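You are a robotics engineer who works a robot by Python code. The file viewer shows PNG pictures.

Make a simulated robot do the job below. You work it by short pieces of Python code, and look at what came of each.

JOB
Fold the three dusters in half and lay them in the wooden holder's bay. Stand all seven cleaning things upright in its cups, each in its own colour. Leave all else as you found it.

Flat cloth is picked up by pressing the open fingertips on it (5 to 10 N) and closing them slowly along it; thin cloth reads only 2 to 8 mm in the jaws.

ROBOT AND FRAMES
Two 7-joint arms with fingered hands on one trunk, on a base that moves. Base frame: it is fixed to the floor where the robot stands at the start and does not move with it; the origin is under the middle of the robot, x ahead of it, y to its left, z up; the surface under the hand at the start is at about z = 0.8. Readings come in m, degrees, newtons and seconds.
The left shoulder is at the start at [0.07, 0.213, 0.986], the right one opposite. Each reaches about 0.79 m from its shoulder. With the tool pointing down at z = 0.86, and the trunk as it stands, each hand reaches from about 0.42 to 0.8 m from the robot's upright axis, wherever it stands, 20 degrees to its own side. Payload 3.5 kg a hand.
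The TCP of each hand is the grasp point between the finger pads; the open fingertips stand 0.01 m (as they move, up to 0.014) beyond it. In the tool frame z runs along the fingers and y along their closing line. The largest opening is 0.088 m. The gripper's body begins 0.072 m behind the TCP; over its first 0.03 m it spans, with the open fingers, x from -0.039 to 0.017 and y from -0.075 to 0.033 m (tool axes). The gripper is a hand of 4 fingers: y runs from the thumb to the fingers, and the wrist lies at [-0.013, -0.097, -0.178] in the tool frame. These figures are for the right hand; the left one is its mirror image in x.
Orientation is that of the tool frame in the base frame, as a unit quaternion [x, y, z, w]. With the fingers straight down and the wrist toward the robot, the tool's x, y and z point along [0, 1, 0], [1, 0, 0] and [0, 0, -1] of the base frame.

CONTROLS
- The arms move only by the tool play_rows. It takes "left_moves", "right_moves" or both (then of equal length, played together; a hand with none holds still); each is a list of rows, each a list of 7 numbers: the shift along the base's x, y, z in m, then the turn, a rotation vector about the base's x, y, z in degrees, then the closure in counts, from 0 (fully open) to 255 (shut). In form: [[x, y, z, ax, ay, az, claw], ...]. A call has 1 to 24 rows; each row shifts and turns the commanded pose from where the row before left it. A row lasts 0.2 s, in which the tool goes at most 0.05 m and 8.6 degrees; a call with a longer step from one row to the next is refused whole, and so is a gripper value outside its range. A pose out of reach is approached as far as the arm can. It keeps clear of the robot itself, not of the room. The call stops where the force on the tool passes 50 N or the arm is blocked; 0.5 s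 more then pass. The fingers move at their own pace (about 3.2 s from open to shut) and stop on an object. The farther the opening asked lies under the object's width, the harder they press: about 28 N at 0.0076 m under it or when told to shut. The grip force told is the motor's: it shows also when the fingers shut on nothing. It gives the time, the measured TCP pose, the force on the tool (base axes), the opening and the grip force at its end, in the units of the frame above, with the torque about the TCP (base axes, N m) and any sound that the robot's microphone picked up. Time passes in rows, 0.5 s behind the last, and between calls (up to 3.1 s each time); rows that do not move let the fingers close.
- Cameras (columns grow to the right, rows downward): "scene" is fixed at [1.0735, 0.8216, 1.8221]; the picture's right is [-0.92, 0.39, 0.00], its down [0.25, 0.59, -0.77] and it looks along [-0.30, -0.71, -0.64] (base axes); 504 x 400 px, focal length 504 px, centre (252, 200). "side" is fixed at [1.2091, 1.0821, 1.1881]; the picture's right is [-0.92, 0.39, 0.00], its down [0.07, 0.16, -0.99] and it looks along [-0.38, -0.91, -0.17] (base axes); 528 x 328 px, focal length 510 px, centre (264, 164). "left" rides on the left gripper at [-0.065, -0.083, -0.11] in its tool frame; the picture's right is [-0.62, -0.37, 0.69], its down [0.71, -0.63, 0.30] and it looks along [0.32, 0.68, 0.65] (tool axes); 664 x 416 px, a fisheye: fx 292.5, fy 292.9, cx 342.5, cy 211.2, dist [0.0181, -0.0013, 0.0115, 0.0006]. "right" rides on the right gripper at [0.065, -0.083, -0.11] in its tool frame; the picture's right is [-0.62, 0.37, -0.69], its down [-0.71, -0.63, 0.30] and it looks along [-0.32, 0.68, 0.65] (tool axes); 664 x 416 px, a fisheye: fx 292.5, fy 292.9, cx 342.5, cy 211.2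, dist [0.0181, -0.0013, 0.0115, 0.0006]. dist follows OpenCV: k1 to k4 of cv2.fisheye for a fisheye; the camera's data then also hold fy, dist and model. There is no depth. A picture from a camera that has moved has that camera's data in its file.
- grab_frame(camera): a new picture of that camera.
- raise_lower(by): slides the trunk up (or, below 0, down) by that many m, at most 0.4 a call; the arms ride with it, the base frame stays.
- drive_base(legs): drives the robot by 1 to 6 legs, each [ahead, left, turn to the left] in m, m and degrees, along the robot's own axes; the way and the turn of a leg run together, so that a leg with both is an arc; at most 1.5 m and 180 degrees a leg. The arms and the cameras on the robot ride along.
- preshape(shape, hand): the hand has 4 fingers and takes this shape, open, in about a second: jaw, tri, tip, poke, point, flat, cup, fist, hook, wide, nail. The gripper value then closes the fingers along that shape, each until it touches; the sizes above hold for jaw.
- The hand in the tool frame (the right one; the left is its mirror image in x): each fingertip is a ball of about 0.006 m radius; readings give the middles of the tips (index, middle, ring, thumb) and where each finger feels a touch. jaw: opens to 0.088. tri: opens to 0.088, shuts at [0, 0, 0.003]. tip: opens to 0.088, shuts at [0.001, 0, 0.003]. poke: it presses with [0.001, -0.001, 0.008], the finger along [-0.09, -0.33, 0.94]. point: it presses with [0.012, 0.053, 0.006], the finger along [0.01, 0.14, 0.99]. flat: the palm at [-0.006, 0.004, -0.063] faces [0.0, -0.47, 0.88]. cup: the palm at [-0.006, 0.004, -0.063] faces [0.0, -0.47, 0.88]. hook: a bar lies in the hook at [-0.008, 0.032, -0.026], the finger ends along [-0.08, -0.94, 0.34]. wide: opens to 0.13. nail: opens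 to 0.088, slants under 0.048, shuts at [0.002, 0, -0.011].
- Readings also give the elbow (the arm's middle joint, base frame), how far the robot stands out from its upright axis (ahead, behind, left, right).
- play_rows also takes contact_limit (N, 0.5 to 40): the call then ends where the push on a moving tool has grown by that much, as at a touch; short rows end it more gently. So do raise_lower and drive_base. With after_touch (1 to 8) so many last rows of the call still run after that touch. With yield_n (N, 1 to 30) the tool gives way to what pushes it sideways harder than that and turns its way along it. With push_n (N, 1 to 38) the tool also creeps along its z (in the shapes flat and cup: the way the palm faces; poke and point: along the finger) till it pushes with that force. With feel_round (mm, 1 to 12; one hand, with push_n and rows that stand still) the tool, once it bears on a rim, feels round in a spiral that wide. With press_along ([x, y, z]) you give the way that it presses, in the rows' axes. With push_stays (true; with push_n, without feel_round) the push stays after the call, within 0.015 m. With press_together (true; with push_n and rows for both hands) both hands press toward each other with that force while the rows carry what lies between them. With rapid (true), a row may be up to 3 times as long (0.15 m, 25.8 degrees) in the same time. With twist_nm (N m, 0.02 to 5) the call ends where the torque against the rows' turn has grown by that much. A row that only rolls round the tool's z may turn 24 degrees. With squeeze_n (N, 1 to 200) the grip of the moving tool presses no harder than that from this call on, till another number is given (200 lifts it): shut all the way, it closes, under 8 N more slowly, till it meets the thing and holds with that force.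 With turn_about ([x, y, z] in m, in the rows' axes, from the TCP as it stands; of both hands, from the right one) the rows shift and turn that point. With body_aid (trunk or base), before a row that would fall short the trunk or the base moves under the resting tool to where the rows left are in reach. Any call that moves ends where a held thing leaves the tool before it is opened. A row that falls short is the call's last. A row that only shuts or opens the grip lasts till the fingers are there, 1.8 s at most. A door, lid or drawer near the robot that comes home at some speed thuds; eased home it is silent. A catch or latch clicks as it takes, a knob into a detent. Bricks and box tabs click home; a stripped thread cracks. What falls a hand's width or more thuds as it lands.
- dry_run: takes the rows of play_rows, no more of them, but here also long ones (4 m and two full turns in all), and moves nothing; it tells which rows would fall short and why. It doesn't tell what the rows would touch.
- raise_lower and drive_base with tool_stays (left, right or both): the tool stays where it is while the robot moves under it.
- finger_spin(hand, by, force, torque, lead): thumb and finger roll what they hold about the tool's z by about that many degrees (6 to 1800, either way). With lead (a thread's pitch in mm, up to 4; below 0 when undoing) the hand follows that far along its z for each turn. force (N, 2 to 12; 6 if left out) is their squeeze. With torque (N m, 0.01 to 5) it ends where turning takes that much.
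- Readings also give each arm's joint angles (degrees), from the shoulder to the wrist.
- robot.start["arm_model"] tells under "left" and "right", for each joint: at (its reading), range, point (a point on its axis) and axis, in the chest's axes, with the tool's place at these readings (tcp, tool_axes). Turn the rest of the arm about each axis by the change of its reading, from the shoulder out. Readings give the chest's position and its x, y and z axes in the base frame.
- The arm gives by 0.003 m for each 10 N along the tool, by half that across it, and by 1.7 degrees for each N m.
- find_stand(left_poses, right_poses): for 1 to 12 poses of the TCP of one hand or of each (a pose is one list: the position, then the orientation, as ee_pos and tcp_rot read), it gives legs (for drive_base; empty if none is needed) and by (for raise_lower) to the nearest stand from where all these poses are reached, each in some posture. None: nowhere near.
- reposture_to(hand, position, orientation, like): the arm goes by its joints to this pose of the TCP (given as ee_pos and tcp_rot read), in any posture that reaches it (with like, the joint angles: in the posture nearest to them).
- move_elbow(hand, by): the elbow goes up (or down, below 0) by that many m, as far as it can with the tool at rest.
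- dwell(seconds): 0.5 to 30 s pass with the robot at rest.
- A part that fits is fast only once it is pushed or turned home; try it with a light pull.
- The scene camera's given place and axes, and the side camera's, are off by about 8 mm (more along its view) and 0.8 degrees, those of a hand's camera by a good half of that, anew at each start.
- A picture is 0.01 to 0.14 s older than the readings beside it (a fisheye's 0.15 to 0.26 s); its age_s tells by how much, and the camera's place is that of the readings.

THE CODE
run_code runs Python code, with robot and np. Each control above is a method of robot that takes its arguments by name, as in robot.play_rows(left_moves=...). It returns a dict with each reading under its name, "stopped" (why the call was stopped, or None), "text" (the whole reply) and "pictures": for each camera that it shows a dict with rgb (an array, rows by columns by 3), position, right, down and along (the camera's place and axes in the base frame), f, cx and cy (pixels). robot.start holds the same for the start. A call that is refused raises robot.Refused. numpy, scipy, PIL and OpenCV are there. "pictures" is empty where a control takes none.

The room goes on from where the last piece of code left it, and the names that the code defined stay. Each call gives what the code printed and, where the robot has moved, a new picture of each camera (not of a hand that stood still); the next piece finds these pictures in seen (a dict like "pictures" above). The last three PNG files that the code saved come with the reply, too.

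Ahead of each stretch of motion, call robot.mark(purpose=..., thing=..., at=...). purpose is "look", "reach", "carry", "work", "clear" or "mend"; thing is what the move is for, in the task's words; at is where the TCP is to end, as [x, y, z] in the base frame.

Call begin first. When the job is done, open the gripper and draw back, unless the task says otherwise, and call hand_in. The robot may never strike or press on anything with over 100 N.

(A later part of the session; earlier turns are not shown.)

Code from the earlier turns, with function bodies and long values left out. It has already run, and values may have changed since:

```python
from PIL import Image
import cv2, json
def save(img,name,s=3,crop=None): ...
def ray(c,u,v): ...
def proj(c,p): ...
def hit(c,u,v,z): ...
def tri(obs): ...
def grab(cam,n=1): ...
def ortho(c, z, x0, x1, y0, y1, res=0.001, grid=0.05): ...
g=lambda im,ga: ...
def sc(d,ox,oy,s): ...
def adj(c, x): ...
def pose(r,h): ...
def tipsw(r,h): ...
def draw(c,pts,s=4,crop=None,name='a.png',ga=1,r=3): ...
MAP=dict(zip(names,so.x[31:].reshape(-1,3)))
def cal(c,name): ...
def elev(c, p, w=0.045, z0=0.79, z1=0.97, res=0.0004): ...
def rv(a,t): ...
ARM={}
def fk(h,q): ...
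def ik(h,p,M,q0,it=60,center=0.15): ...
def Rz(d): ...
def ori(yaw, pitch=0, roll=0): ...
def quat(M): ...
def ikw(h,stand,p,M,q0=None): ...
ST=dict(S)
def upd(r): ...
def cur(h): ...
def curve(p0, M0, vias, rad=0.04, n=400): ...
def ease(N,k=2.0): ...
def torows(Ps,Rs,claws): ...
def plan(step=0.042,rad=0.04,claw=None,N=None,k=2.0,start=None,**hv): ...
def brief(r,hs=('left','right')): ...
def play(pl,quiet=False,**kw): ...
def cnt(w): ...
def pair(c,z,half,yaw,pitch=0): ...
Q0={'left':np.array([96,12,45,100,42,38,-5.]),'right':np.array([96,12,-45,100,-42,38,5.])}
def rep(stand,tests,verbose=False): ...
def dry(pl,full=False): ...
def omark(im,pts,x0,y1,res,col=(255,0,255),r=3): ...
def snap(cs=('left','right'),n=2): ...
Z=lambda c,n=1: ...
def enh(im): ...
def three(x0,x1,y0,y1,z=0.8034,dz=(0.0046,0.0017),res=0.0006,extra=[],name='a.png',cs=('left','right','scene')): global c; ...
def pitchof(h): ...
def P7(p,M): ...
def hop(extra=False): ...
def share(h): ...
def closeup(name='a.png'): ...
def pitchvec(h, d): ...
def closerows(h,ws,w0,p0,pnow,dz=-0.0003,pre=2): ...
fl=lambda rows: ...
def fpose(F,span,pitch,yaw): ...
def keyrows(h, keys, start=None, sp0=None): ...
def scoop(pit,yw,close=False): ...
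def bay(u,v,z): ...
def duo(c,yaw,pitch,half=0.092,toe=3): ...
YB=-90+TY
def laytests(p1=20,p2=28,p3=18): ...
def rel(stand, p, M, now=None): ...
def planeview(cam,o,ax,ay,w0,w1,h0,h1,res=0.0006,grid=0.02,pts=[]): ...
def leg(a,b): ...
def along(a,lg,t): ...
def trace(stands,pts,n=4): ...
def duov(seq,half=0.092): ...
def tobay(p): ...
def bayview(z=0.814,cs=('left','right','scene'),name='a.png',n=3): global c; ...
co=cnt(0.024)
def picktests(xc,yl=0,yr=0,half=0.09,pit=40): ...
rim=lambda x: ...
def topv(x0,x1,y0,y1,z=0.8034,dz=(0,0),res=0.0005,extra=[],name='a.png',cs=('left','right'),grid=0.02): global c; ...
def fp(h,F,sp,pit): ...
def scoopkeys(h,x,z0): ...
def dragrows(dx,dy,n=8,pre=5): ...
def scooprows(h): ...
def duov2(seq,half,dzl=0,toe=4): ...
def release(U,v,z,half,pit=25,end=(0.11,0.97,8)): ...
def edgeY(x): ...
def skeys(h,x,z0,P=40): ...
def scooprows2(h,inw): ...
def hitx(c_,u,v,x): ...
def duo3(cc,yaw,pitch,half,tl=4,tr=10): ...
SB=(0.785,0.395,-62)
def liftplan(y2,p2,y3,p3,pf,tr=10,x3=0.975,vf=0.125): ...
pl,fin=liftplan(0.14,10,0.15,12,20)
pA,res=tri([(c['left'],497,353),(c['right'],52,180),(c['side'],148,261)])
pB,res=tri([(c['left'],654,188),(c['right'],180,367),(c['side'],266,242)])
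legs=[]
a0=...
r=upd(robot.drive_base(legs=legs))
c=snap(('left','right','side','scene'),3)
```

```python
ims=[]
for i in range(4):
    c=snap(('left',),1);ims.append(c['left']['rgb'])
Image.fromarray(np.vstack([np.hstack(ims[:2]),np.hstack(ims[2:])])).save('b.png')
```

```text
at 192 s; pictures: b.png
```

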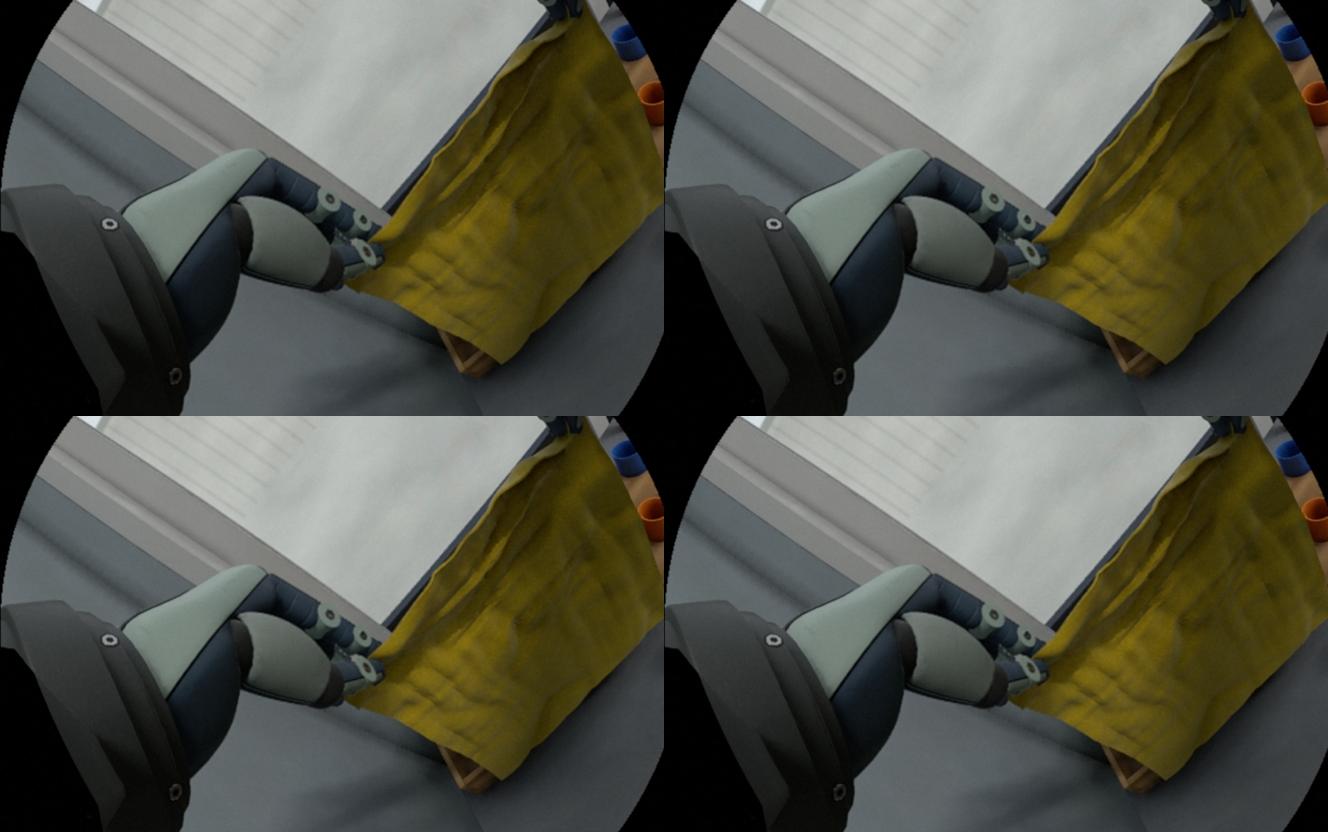

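```python
def duov3(seq,half,dzl=0,tl=4,tr=10):
    d=[duo3(bay(*s[:3]),YB,s[3],half,tl,tr) for s in seq]
    return {'left':[(q['left'][0]+[0,0,dzl],q['left'][1]) for q in d],'right':[q['right'] for q in d]}
U=0.002
pl=plan(**duov3([(U,0.075,1.083,20),(U,0.050,1.072,20)],0.093,-0.001),claw=255,N=10)
r=dry(pl)
if 'every row' in r['text']:
    robot.mark(purpose='carry',thing='yellow duster',at=list(map(float,bay(U-0.093,0.05,1.072))))
    r=play(pl)
    ims=[]
    for i in range(6):
        c=snap(('left',),1);ims.append(c['left']['rgb'][100:416,380:664])
    Image.fromarray(np.hstack(ims)).save('b.png')
```

```text
every row is in reach
t 194.8 stopped None base [0.774, 0.3836, -62.3] chest z 1.1582
left [1.1586, -0.1458, 1.0712] F [-1.8, -0.3, -0.6] T [-0.03, 0.02, 0.0] w 0.0 gf 13.9 q [102.6, 37.0, 90.2, 88.3, 44.9, 12.2, -70.0]
right [0.9739, -0.1548, 1.072] F [1.3, 0.2, 0.1] T [0.01, -0.02, 0.02] w 0.0 gf 13.8 q [140.3, 1.8, 48.7, 106.2, 63.7, 14.0, 22.8]
  left joints allow a turn about the tool's z of : [90.0, -100.0]
  right joints allow a turn about the tool's z of : [40.0, -220.0]
  stops so far : 1
at 195 s; pictures: scene, right, left, side, b.png
```

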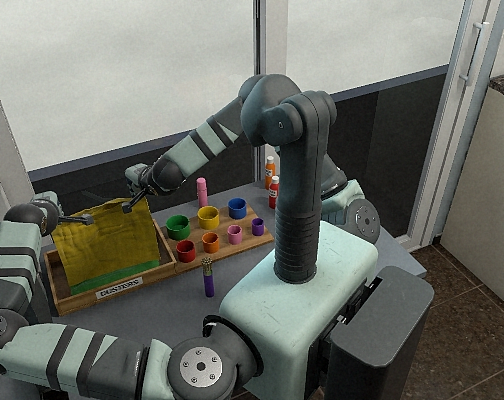

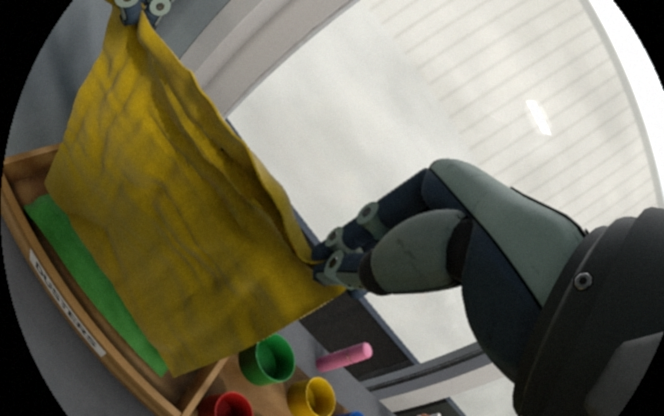

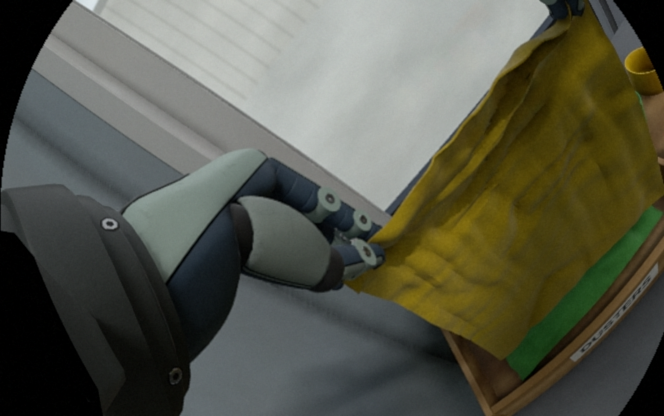

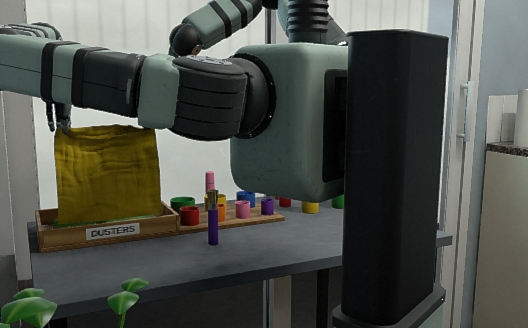

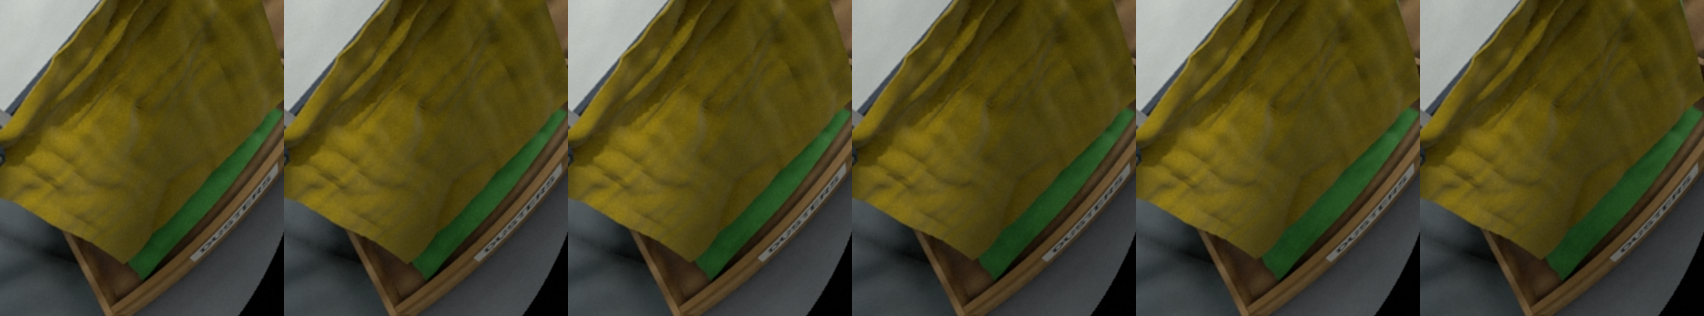

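```python
seq=[(U,0.050,1.039,20),(U,0.021,1.030,21),(U,-0.010,1.010,22),(U,-0.049,0.967,24),(U,-0.073,0.923,25)]
pl=plan(**duov3(seq,0.093,-0.001),claw=255,step=0.016,rad=0.012)
print(len(pl['left_moves']))
r=dry(pl)
if 'every row' in r['text']:
    robot.mark(purpose='work',thing='yellow duster',at=list(map(float,bay(U-0.093,-0.073,0.923))))
    r=play(pl)
    bayview(0.826)
```

```text
15
every row is in reach
t 199.7 stopped None base [0.774, 0.3836, -62.3] chest z 1.1583
left [1.1645, -0.2699, 0.9212] F [-3.6, -0.4, -0.9] T [-0.06, 0.0, 0.06] w 0.0 gf 14.1 q [83.7, 11.7, 81.0, 42.8, 16.5, 1.2, -85.8]
right [0.9799, -0.2775, 0.9223] F [2.9, 0.5, 0.3] T [0.02, -0.01, -0.02] w 0.0 gf 14.1 q [113.1, -0.1, 31.3, 81.2, 43.7, 30.9, 9.8]
  left joints allow a turn about the tool's z of : [20.0, -70.0]
  right joints allow a turn about the tool's z of : [50.0, -130.0]
  stops so far : 1
at 200 s; pictures: scene, right, left, side, a.png
```

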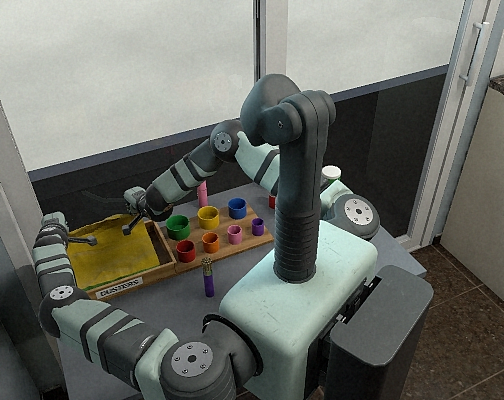

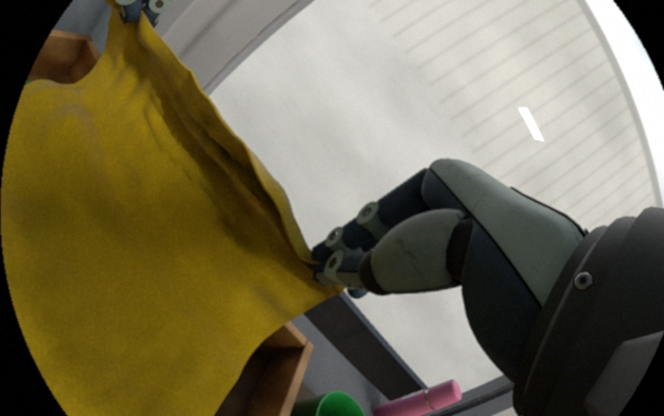

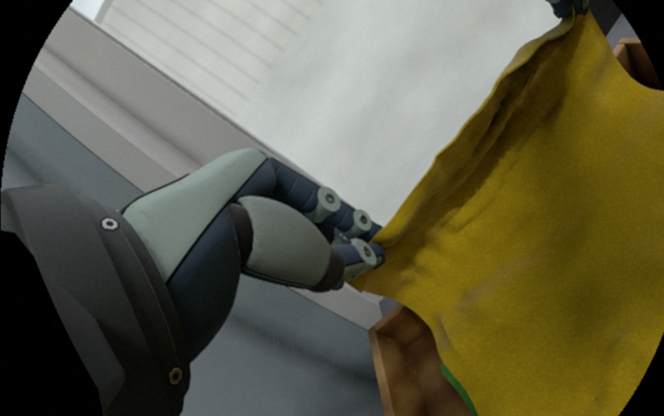

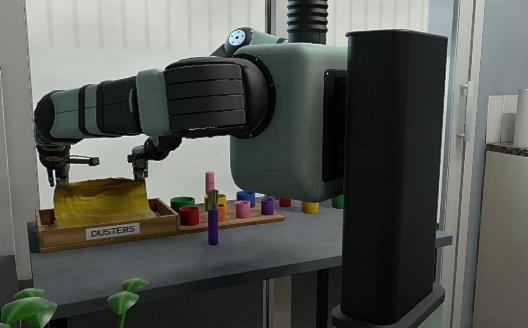

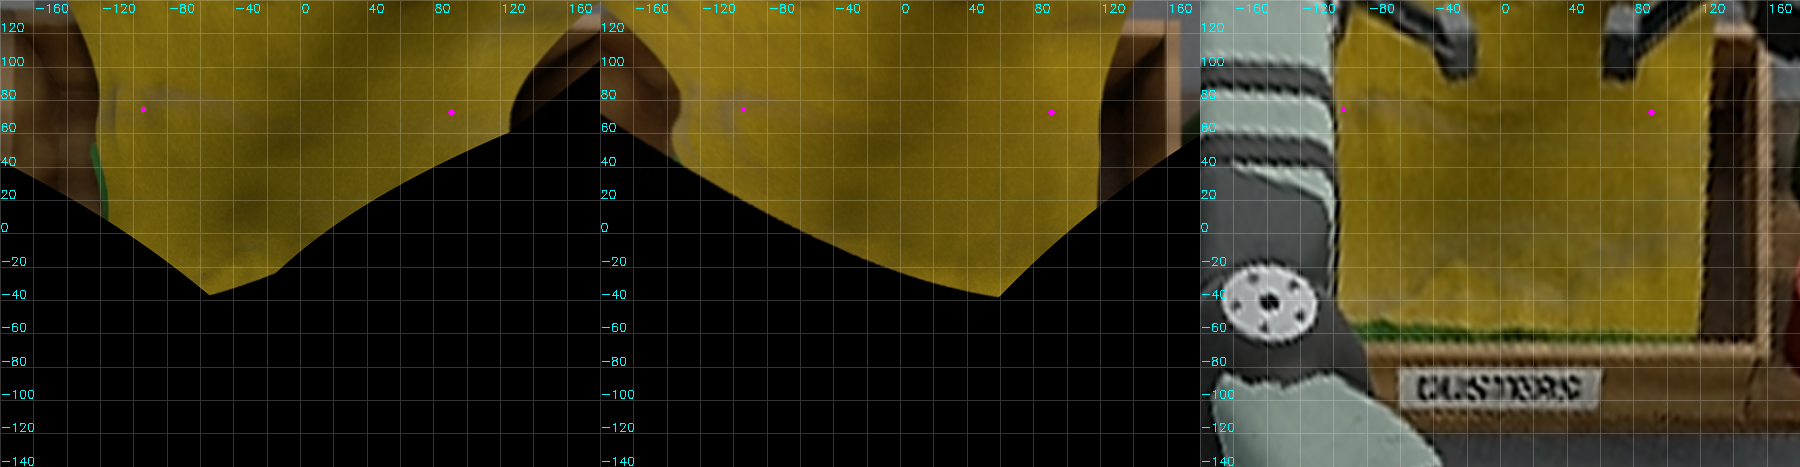

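```python
seq=[(U,-0.055,0.917,25),(U,-0.022,0.907,25),(U,0.010,0.884,25),(U,0.034,0.851,25)]
pl=plan(**duov3(seq,0.093,-0.0005),claw=255,step=0.016,rad=0.02)
print(len(pl['left_moves']))
r=dry(pl)
if 'every row' in r['text']:
    robot.mark(purpose='work',thing='yellow duster',at=list(map(float,bay(U-0.093,0.034,0.851))))
    r=play(pl)
    bayview(0.828);closeup('b.png')
```

```text
11
every row is in reach
t 202.4 stopped None base [0.774, 0.3836, -62.3] chest z 1.158
left [1.1609, -0.1593, 0.8496] F [-3.9, -0.4, -0.7] T [-0.05, -0.01, 0.06] w 0.0 gf 14.0 q [75.0, 34.5, 79.9, 79.6, 6.0, 17.5, -91.1]
right [0.9752, -0.1695, 0.8516] F [3.0, 0.0, 0.3] T [0.06, -0.03, 0.03] w 0.0 gf 13.9 q [104.6, -8.3, 36.2, 93.0, 64.9, 43.0, 35.3]
  left joints allow a turn about the tool's z of : [80.0, -130.0]
  right joints allow a turn about the tool's z of : [60.0, -260.0]
  stops so far : 1
at 202 s; pictures: scene, right, left, side, a.png, b.png
```

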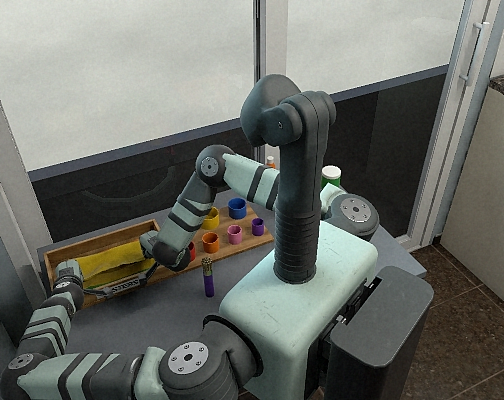

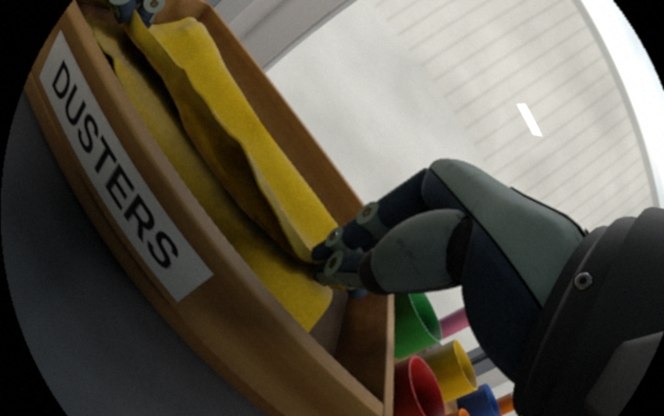

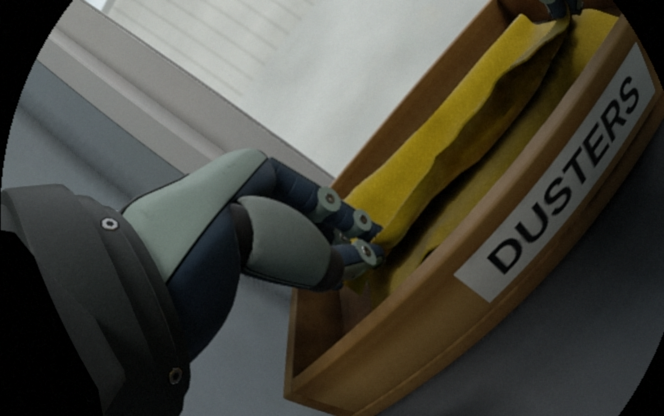

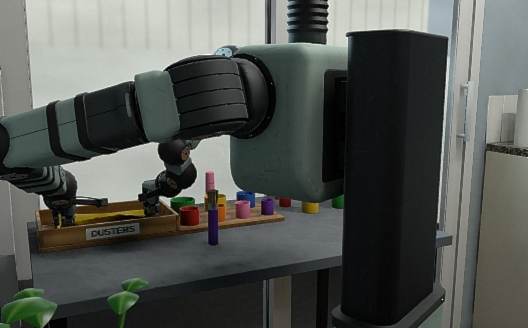

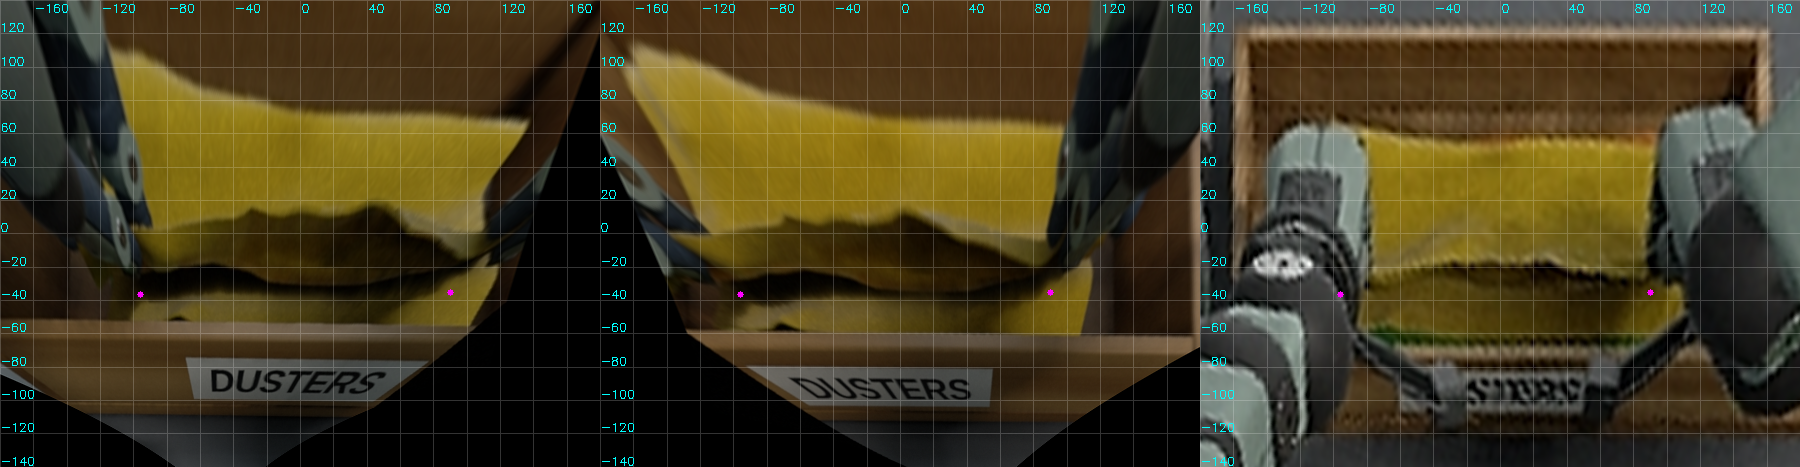

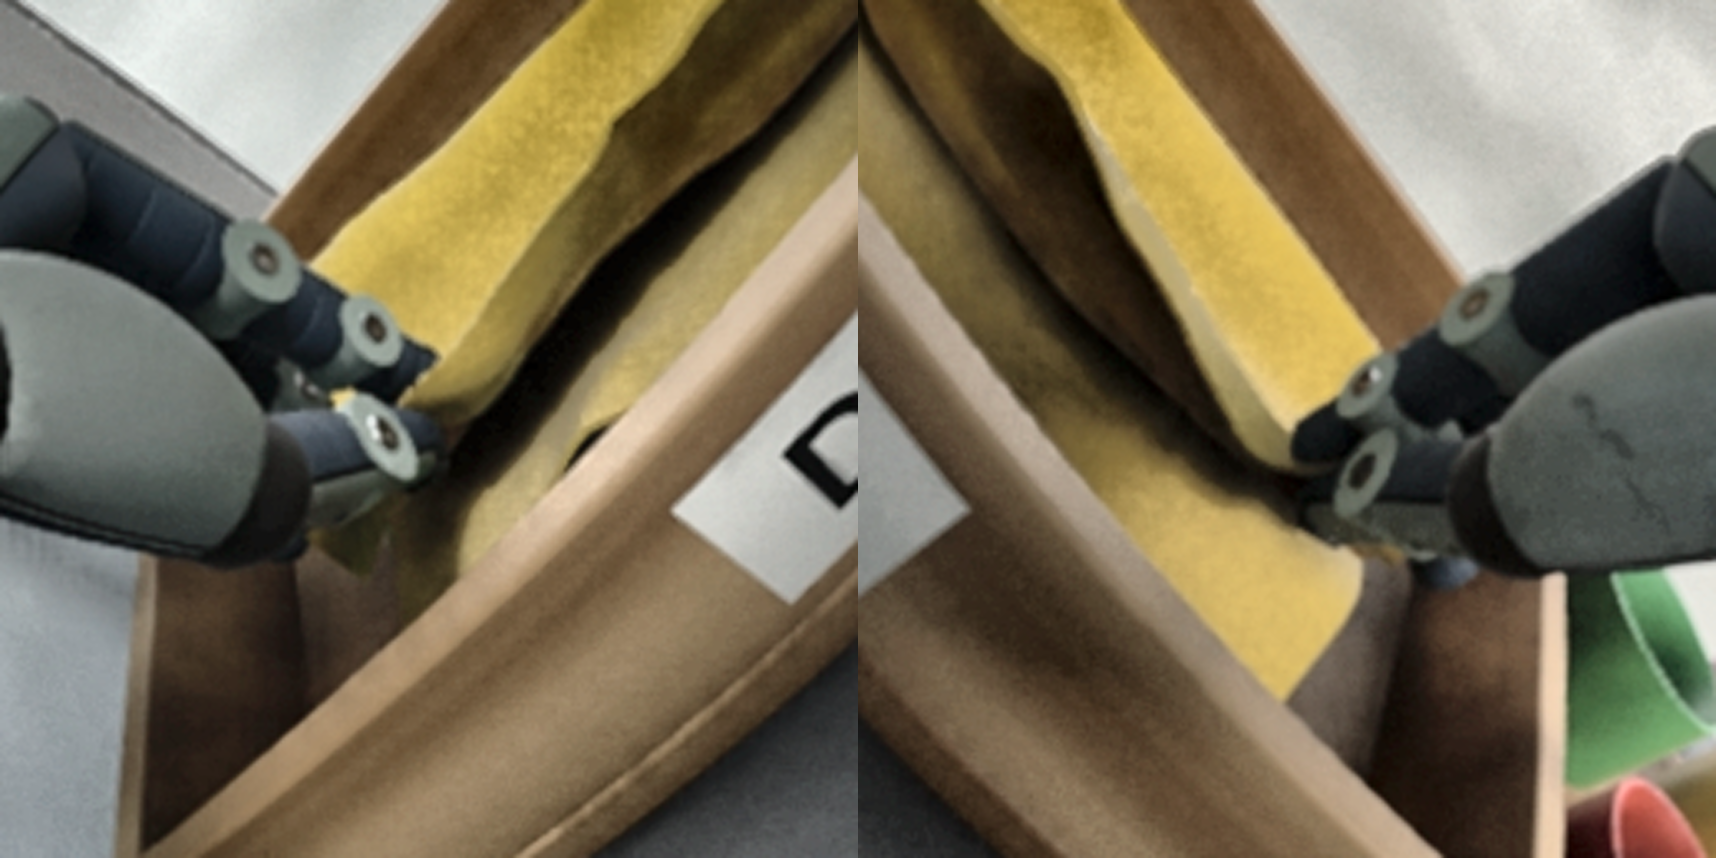

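```python
v,z=0.034,0.851
s1=duo3(bay(U,v+0.001,z+0.002),YB,25,0.093)
p1=plan(**{h:[s1[h]] for h in s1},N=4,claw=co,k=0)
p2=plan(start=s1,**duov3([(U,v+0.018,z+0.019,23),(U,v+0.028,z+0.065,18),(U,0.11,0.99,8)],0.093),rad=0.02,step=0.026,claw=co)
pl={k:p1[k]+p2[k] for k in p1}
r=dry(pl)
if 'every row' in r['text']:
    robot.mark(purpose='clear',thing='yellow duster',at=list(map(float,bay(U-0.093,0.11,0.99))))
    r=play(pl)
    bayview(0.83)
```

```text
every row is in reach
t 205.4 stopped None base [0.774, 0.3836, -62.3] chest z 1.1579
left [1.1579, -0.0853, 0.9914] F [-0.2, -0.1, -0.6] T [-0.05, 0.01, 0.01] w 0.0252 gf 0.1 q [98.7, 41.1, 88.5, 96.7, 52.8, 13.5, -65.8]
right [0.9702, -0.0951, 0.99] F [0.0, -0.1, -0.1] T [0.02, 0.01, 0.0] w 0.0248 gf 0.0 q [129.9, 2.0, 55.7, 110.2, 69.2, 12.5, 28.2]
  left joints allow a turn about the tool's z of : [120.0, -110.0]
  right joints allow a turn about the tool's z of : [50.0, -210.0]
  stops so far : 1
at 205 s; pictures: scene, right, left, side, a.png
```

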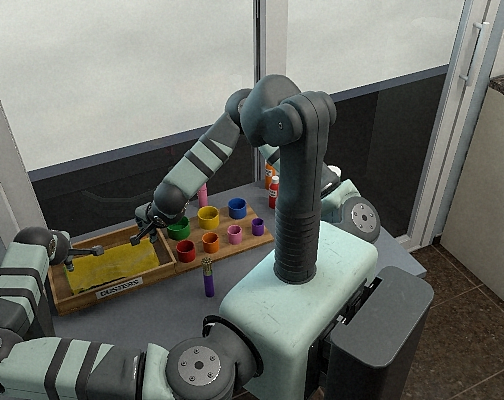

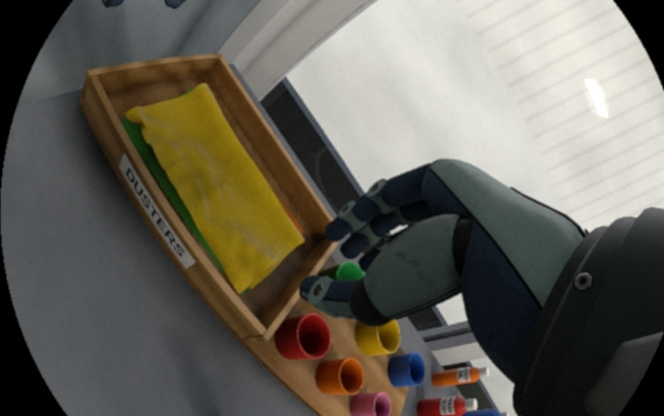

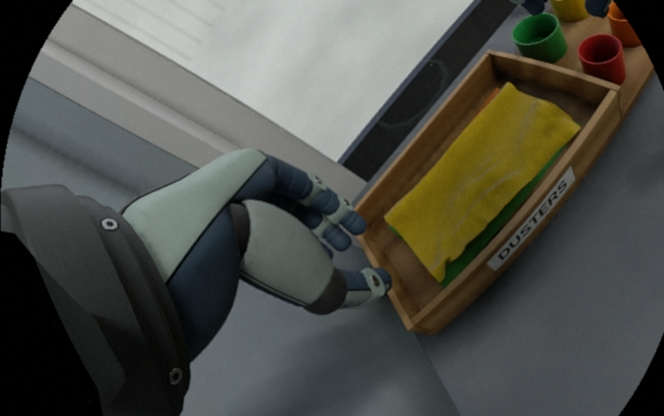

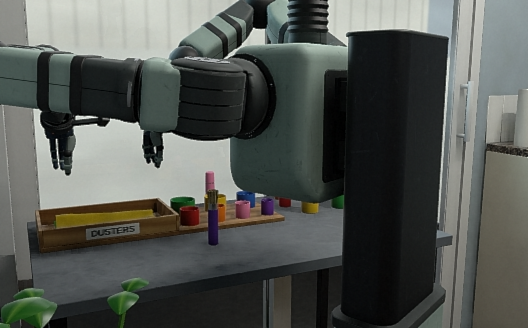

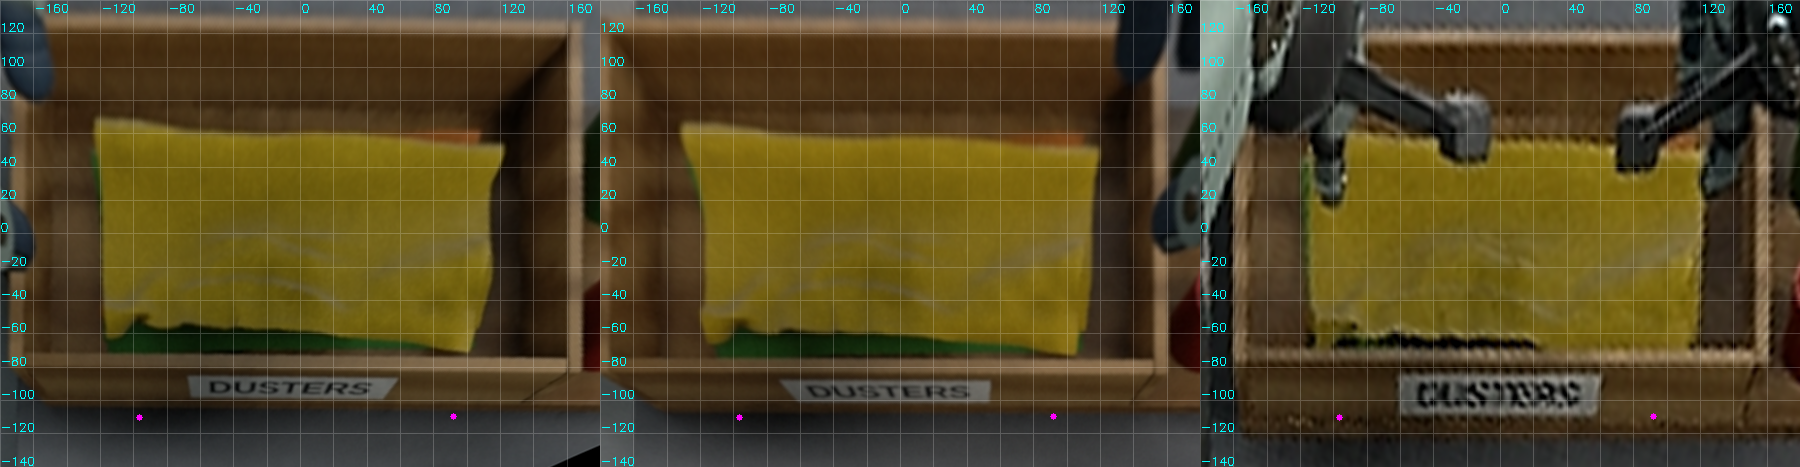

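```python
c=snap(('left','right'),4)
A=cv2.resize(g(c['left']['rgb'],0.7)[40:340,350:650],None,fx=3,fy=3,interpolation=cv2.INTER_CUBIC)
B=cv2.resize(g(c['right']['rgb'],0.7)[40:340,60:360],None,fx=3,fy=3,interpolation=cv2.INTER_CUBIC)
Image.fromarray(np.hstack([A,B])).save('a.png')
pts=[MAP[k] for k in MAP if k[0] in 'CT']
draw(c['right'],pts,s=5,crop=(260,240,540,416),name='b.png',ga=0.7)
draw(c['left'],pts,s=6,crop=(480,0,664,120),name='c.png',ga=0.7)
```

```text
at 205 s; pictures: a.png, b.png, c.png
```

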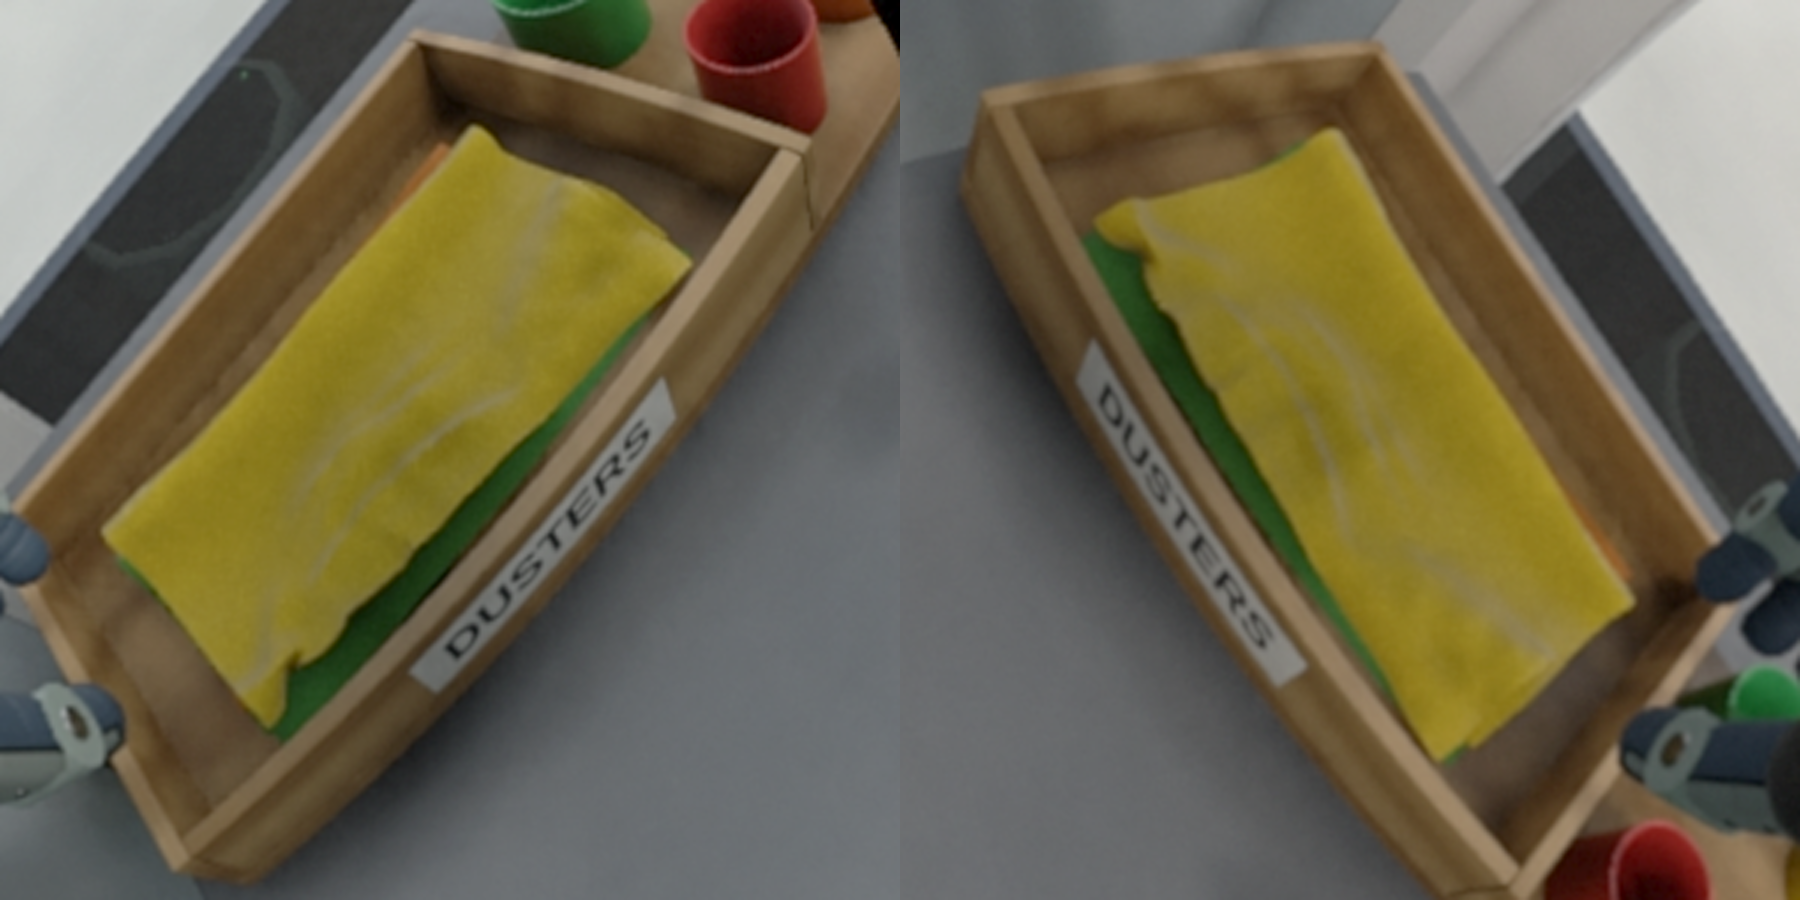

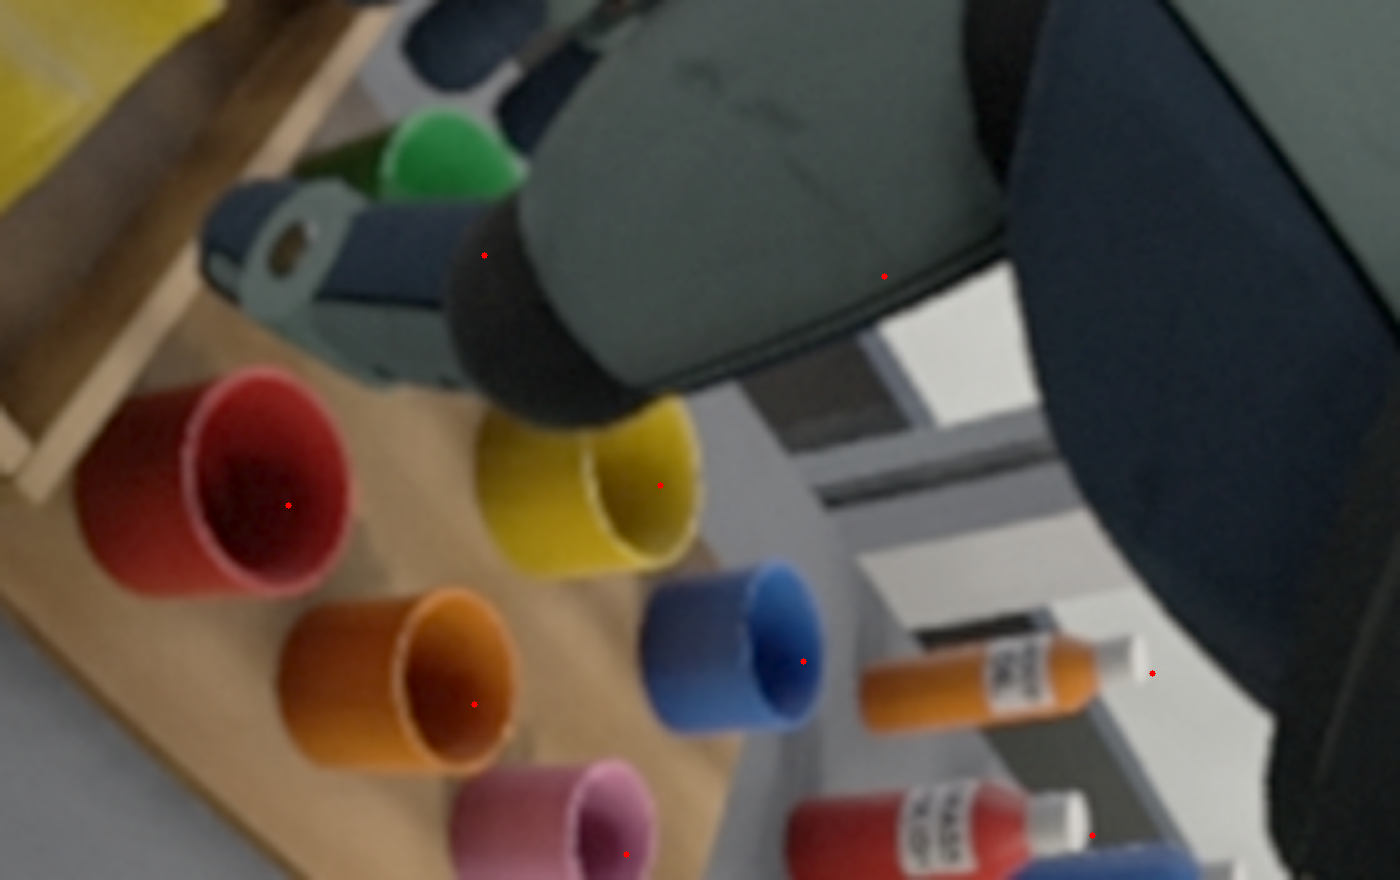

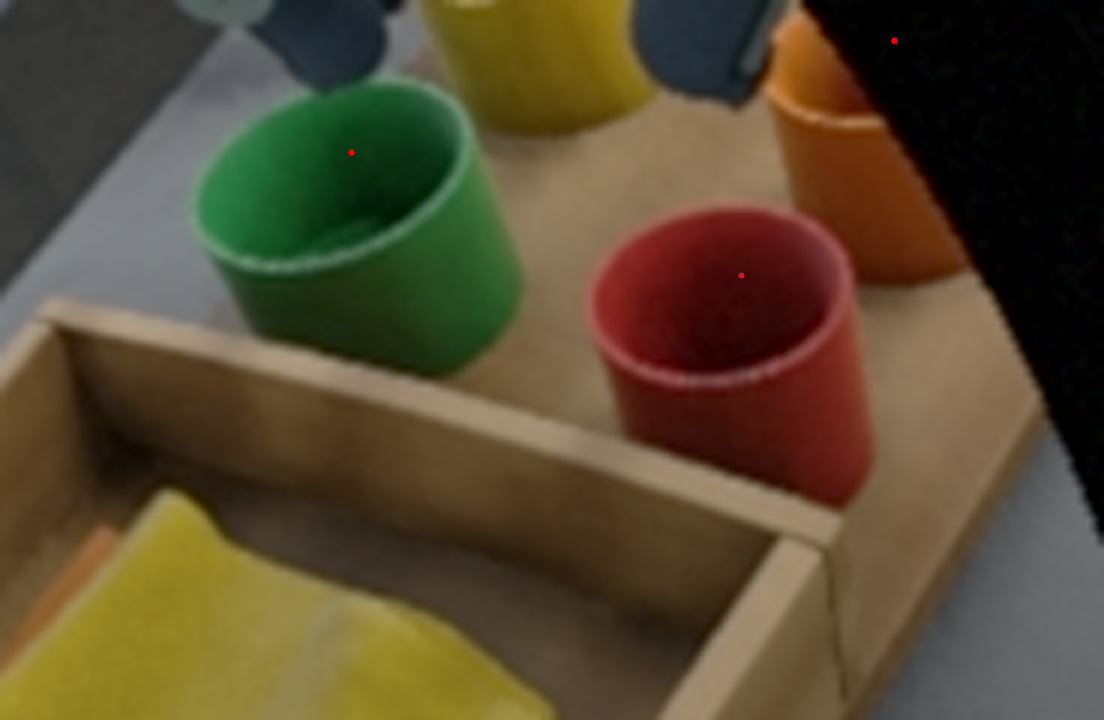

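```python
OFF=np.array([0.006,0.0,0])
TH={k:MAP['T'+k]+OFF for k in 'gybropv'};CU={k:MAP['C'+k]+OFF for k in 'gybropv'}
DIA=dict(g=0.055,y=0.049,b=0.042,r=0.036,o=0.032,p=0.027,v=0.022)
GZ=dict(g=0.915,y=0.924,b=0.885,r=0.868,o=0.877,p=0.880,v=0.876)
HAND=dict(g='right',y='right',b='right',r='right',o='right',p='left',v='left')
import time,itertools
def bestyaw(h,st,p,yaws):
    o=[]
    for yw in yaws:
        q,err,mg,pts=ikw(h,st,p,ori(yw,0),q0=Q0[h]);o.append((mg if err<0.002 else -err*1000,yw))
    return max(o)
t0=time.time()
res=[]
for st in itertools.product((0.66,0.72,0.78),(0.27,0.33),(-95,-85),(1.158,)):
    o=[]
    for k in 'gbo': o.append(bestyaw('right',st,[*TH[k][:2],GZ[k]],(-105,-90)))
    o.append(bestyaw('right',st,[*TH['y'][:2],GZ['y']],(-90,-75)))
    for k in 'gr': o.append(bestyaw('right',st,[*CU[k][:2],GZ[k]+0.01],(-75,-55)))
    o.append(bestyaw('left',st,[*TH['p'][:2],GZ['p']],(-90,-105)))
    o.append(bestyaw('left',st,[*TH['v'][:2],GZ['v']],(-90,-110,-130)))
    o.append(bestyaw('left',st,[*CU['v'][:2],GZ['v']+0.01],(-100,-120)))
    print(st,' '.join('%d@%d'%x for x in o))
print(time.time()-t0);print(ARM['right']['rg'],ARM['left']['rg'])
```

```text
(0.66, 0.27, -95, 1.158) 21@-90 24@-105 20@-90 18@-75 -47@-55 0@-55 45@-105 -107@-130 23@-100
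(0.66, 0.27, -85, 1.158) 13@-90 26@-105 24@-90 9@-75 8@-55 8@-55 31@-105 -64@-130 30@-120
(0.66, 0.33, -95, 1.158) 27@-105 20@-90 12@-90 28@-75 -152@-55 -20@-55 38@-105 -19@-130 34@-120
(0.66, 0.33, -85, 1.158) 26@-90 24@-90 19@-90 23@-75 2@-55 9@-55 20@-105 4@-130 30@-120
(0.72, 0.27, -95, 1.158) 25@-90 24@-90 21@-90 18@-75 7@-55 9@-55 37@-105 -145@-130 29@-120
(0.72, 0.27, -85, 1.158) 18@-90 27@-90 24@-90 10@-75 16@-55 16@-55 23@-105 -77@-130 22@-120
(0.72, 0.33, -95, 1.158) 26@-105 22@-90 15@-90 28@-90 -6@-55 8@-55 30@-105 -37@-130 31@-120
(0.72, 0.33, -85, 1.158) 26@-90 28@-90 21@-90 24@-75 12@-55 16@-55 8@-105 3@-130 21@-120
(0.78, 0.27, -95, 1.158) 27@-90 26@-90 21@-90 21@-75 15@-55 17@-55 28@-105 -96@-90 20@-120
(0.78, 0.27, -85, 1.158) 26@-90 33@-90 25@-90 14@-75 22@-55 22@-55 13@-105 -39@-90 12@-120
(0.78, 0.33, -95, 1.158) 26@-90 29@-90 17@-90 27@-90 10@-55 16@-55 19@-105 -21@-130 22@-120
(0.78, 0.33, -85, 1.158) 31@-90 36@-90 24@-90 26@-75 18@-55 22@-55 -38@-105 5@-130 12@-120
2.507253408432007
[[ -66.  170.]
 [ -23.  147.]
 [-147.  147.]
 [   2.  144.]
 [ -84.   84.]
 [-115.  115.]
 [-172.  172.]] [[ -66.  170.]
 [ -23.  147.]
 [-147.  147.]
 [   2.  144.]
 [ -84.   84.]
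 [-115.  115.]
 [-172.  172.]]
at 205 s; pictures: none, as the robot has not moved
```

```python
st=(*ST['robot x, y, heading'],ST['chest position'][2])
yaws=(-125,-110,-95,-80,-65,-50)
print(yaws)
for k in 'vgpybro':
    for nm,p in (('pick',[*TH[k][:2],GZ[k]]),('up',[*TH[k][:2],GZ[k]+0.14]),('place',[*CU[k][:2],GZ[k]+0.01]),('over',[*CU[k][:2],GZ[k]+0.12])):
        o=[]
        for yw in yaws:
            q,err,mg,pts=ikw('right',st,p,ori(yw,0),q0=Q0['right']);o.append('%4d'%(mg if err<0.002 else -err*1000))
        print(k,'%-6s'%nm,*o)
```

```text
(-125, -110, -95, -80, -65, -50)
v pick      9   11   13    9    6    5
v up       16   15    9    4    1    1
v place    21   17   16   17   20   25
v over     16   14   13   14   17   22
g pick     34   36   33   29   27   26
g up       28   33   27   22   17   13
g place    13   18   21   23   24   23
g over     10   16   19   20   20   20
p pick     19   21   23   25   27   33
p up       15   17   19   21   25   32
p place    26   22   19   18   19   23
p over     19   16   13   13   16   20
y pick     21   20   22   26   30   29
y up       12   14   20   23   20   16
y place    20   23   24   25   24   25
y over     17   20   20   19   19   21
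b pick     49   49   38   30   31   29
b up       43   41   34   29   30   30
b place    25   26   26   26   28   34
b over     21   21   20   21   24   31
r pick     30   31   33   38   32   29
r up       21   22   25   31   31   29
r place    15   19   23   27   29   28
r over     15   20   24   25   23   22
o pick     35   37   41   40   30   28
o up       30   32   37   35   30   29
o place    22   25   26   24   23   25
o over     22   23   20   16   15   18
at 205 s; pictures: none, as the robot has not moved
```

```python
XO=-0.002   # the thing's axis lies between index and middle finger
def tcp_for(xy,z,yaw):
    M=ori(yaw,0);return np.array([xy[0],xy[1],z])-M[:,0]*XO,M
GZ['p']=0.872
hv=tcp_for(TH['p'],0.94,-80)
pl=plan(right=[([0.82,-0.29,0.985],ori(-80,2)),hv],claw=cnt(0.052),rad=0.08,step=0.042)
print(len(pl['right_moves']))
r=dry(pl)
if 'every row' in r['text']:
    robot.mark(purpose='reach',thing='pink cleaning thing',at=list(map(float,tcp_for(TH['p'],GZ['p'],-80)[0])))
    r=play(pl)
```

```text
10
every row is in reach
t 208.4 stopped None base [0.774, 0.3836, -62.3] chest z 1.1584
right [0.756, -0.3593, 0.94] F [-0.1, 0.0, 0.1] T [0.02, 0.0, -0.01] w 0.0504 gf 0.0 q [119.3, 35.2, 32.2, 73.3, 36.4, -2.0, -29.4]
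  right joints allow a turn about the tool's z of : [50.0, -70.0]
  stops so far : 1
at 208 s; pictures: scene, right, side
```

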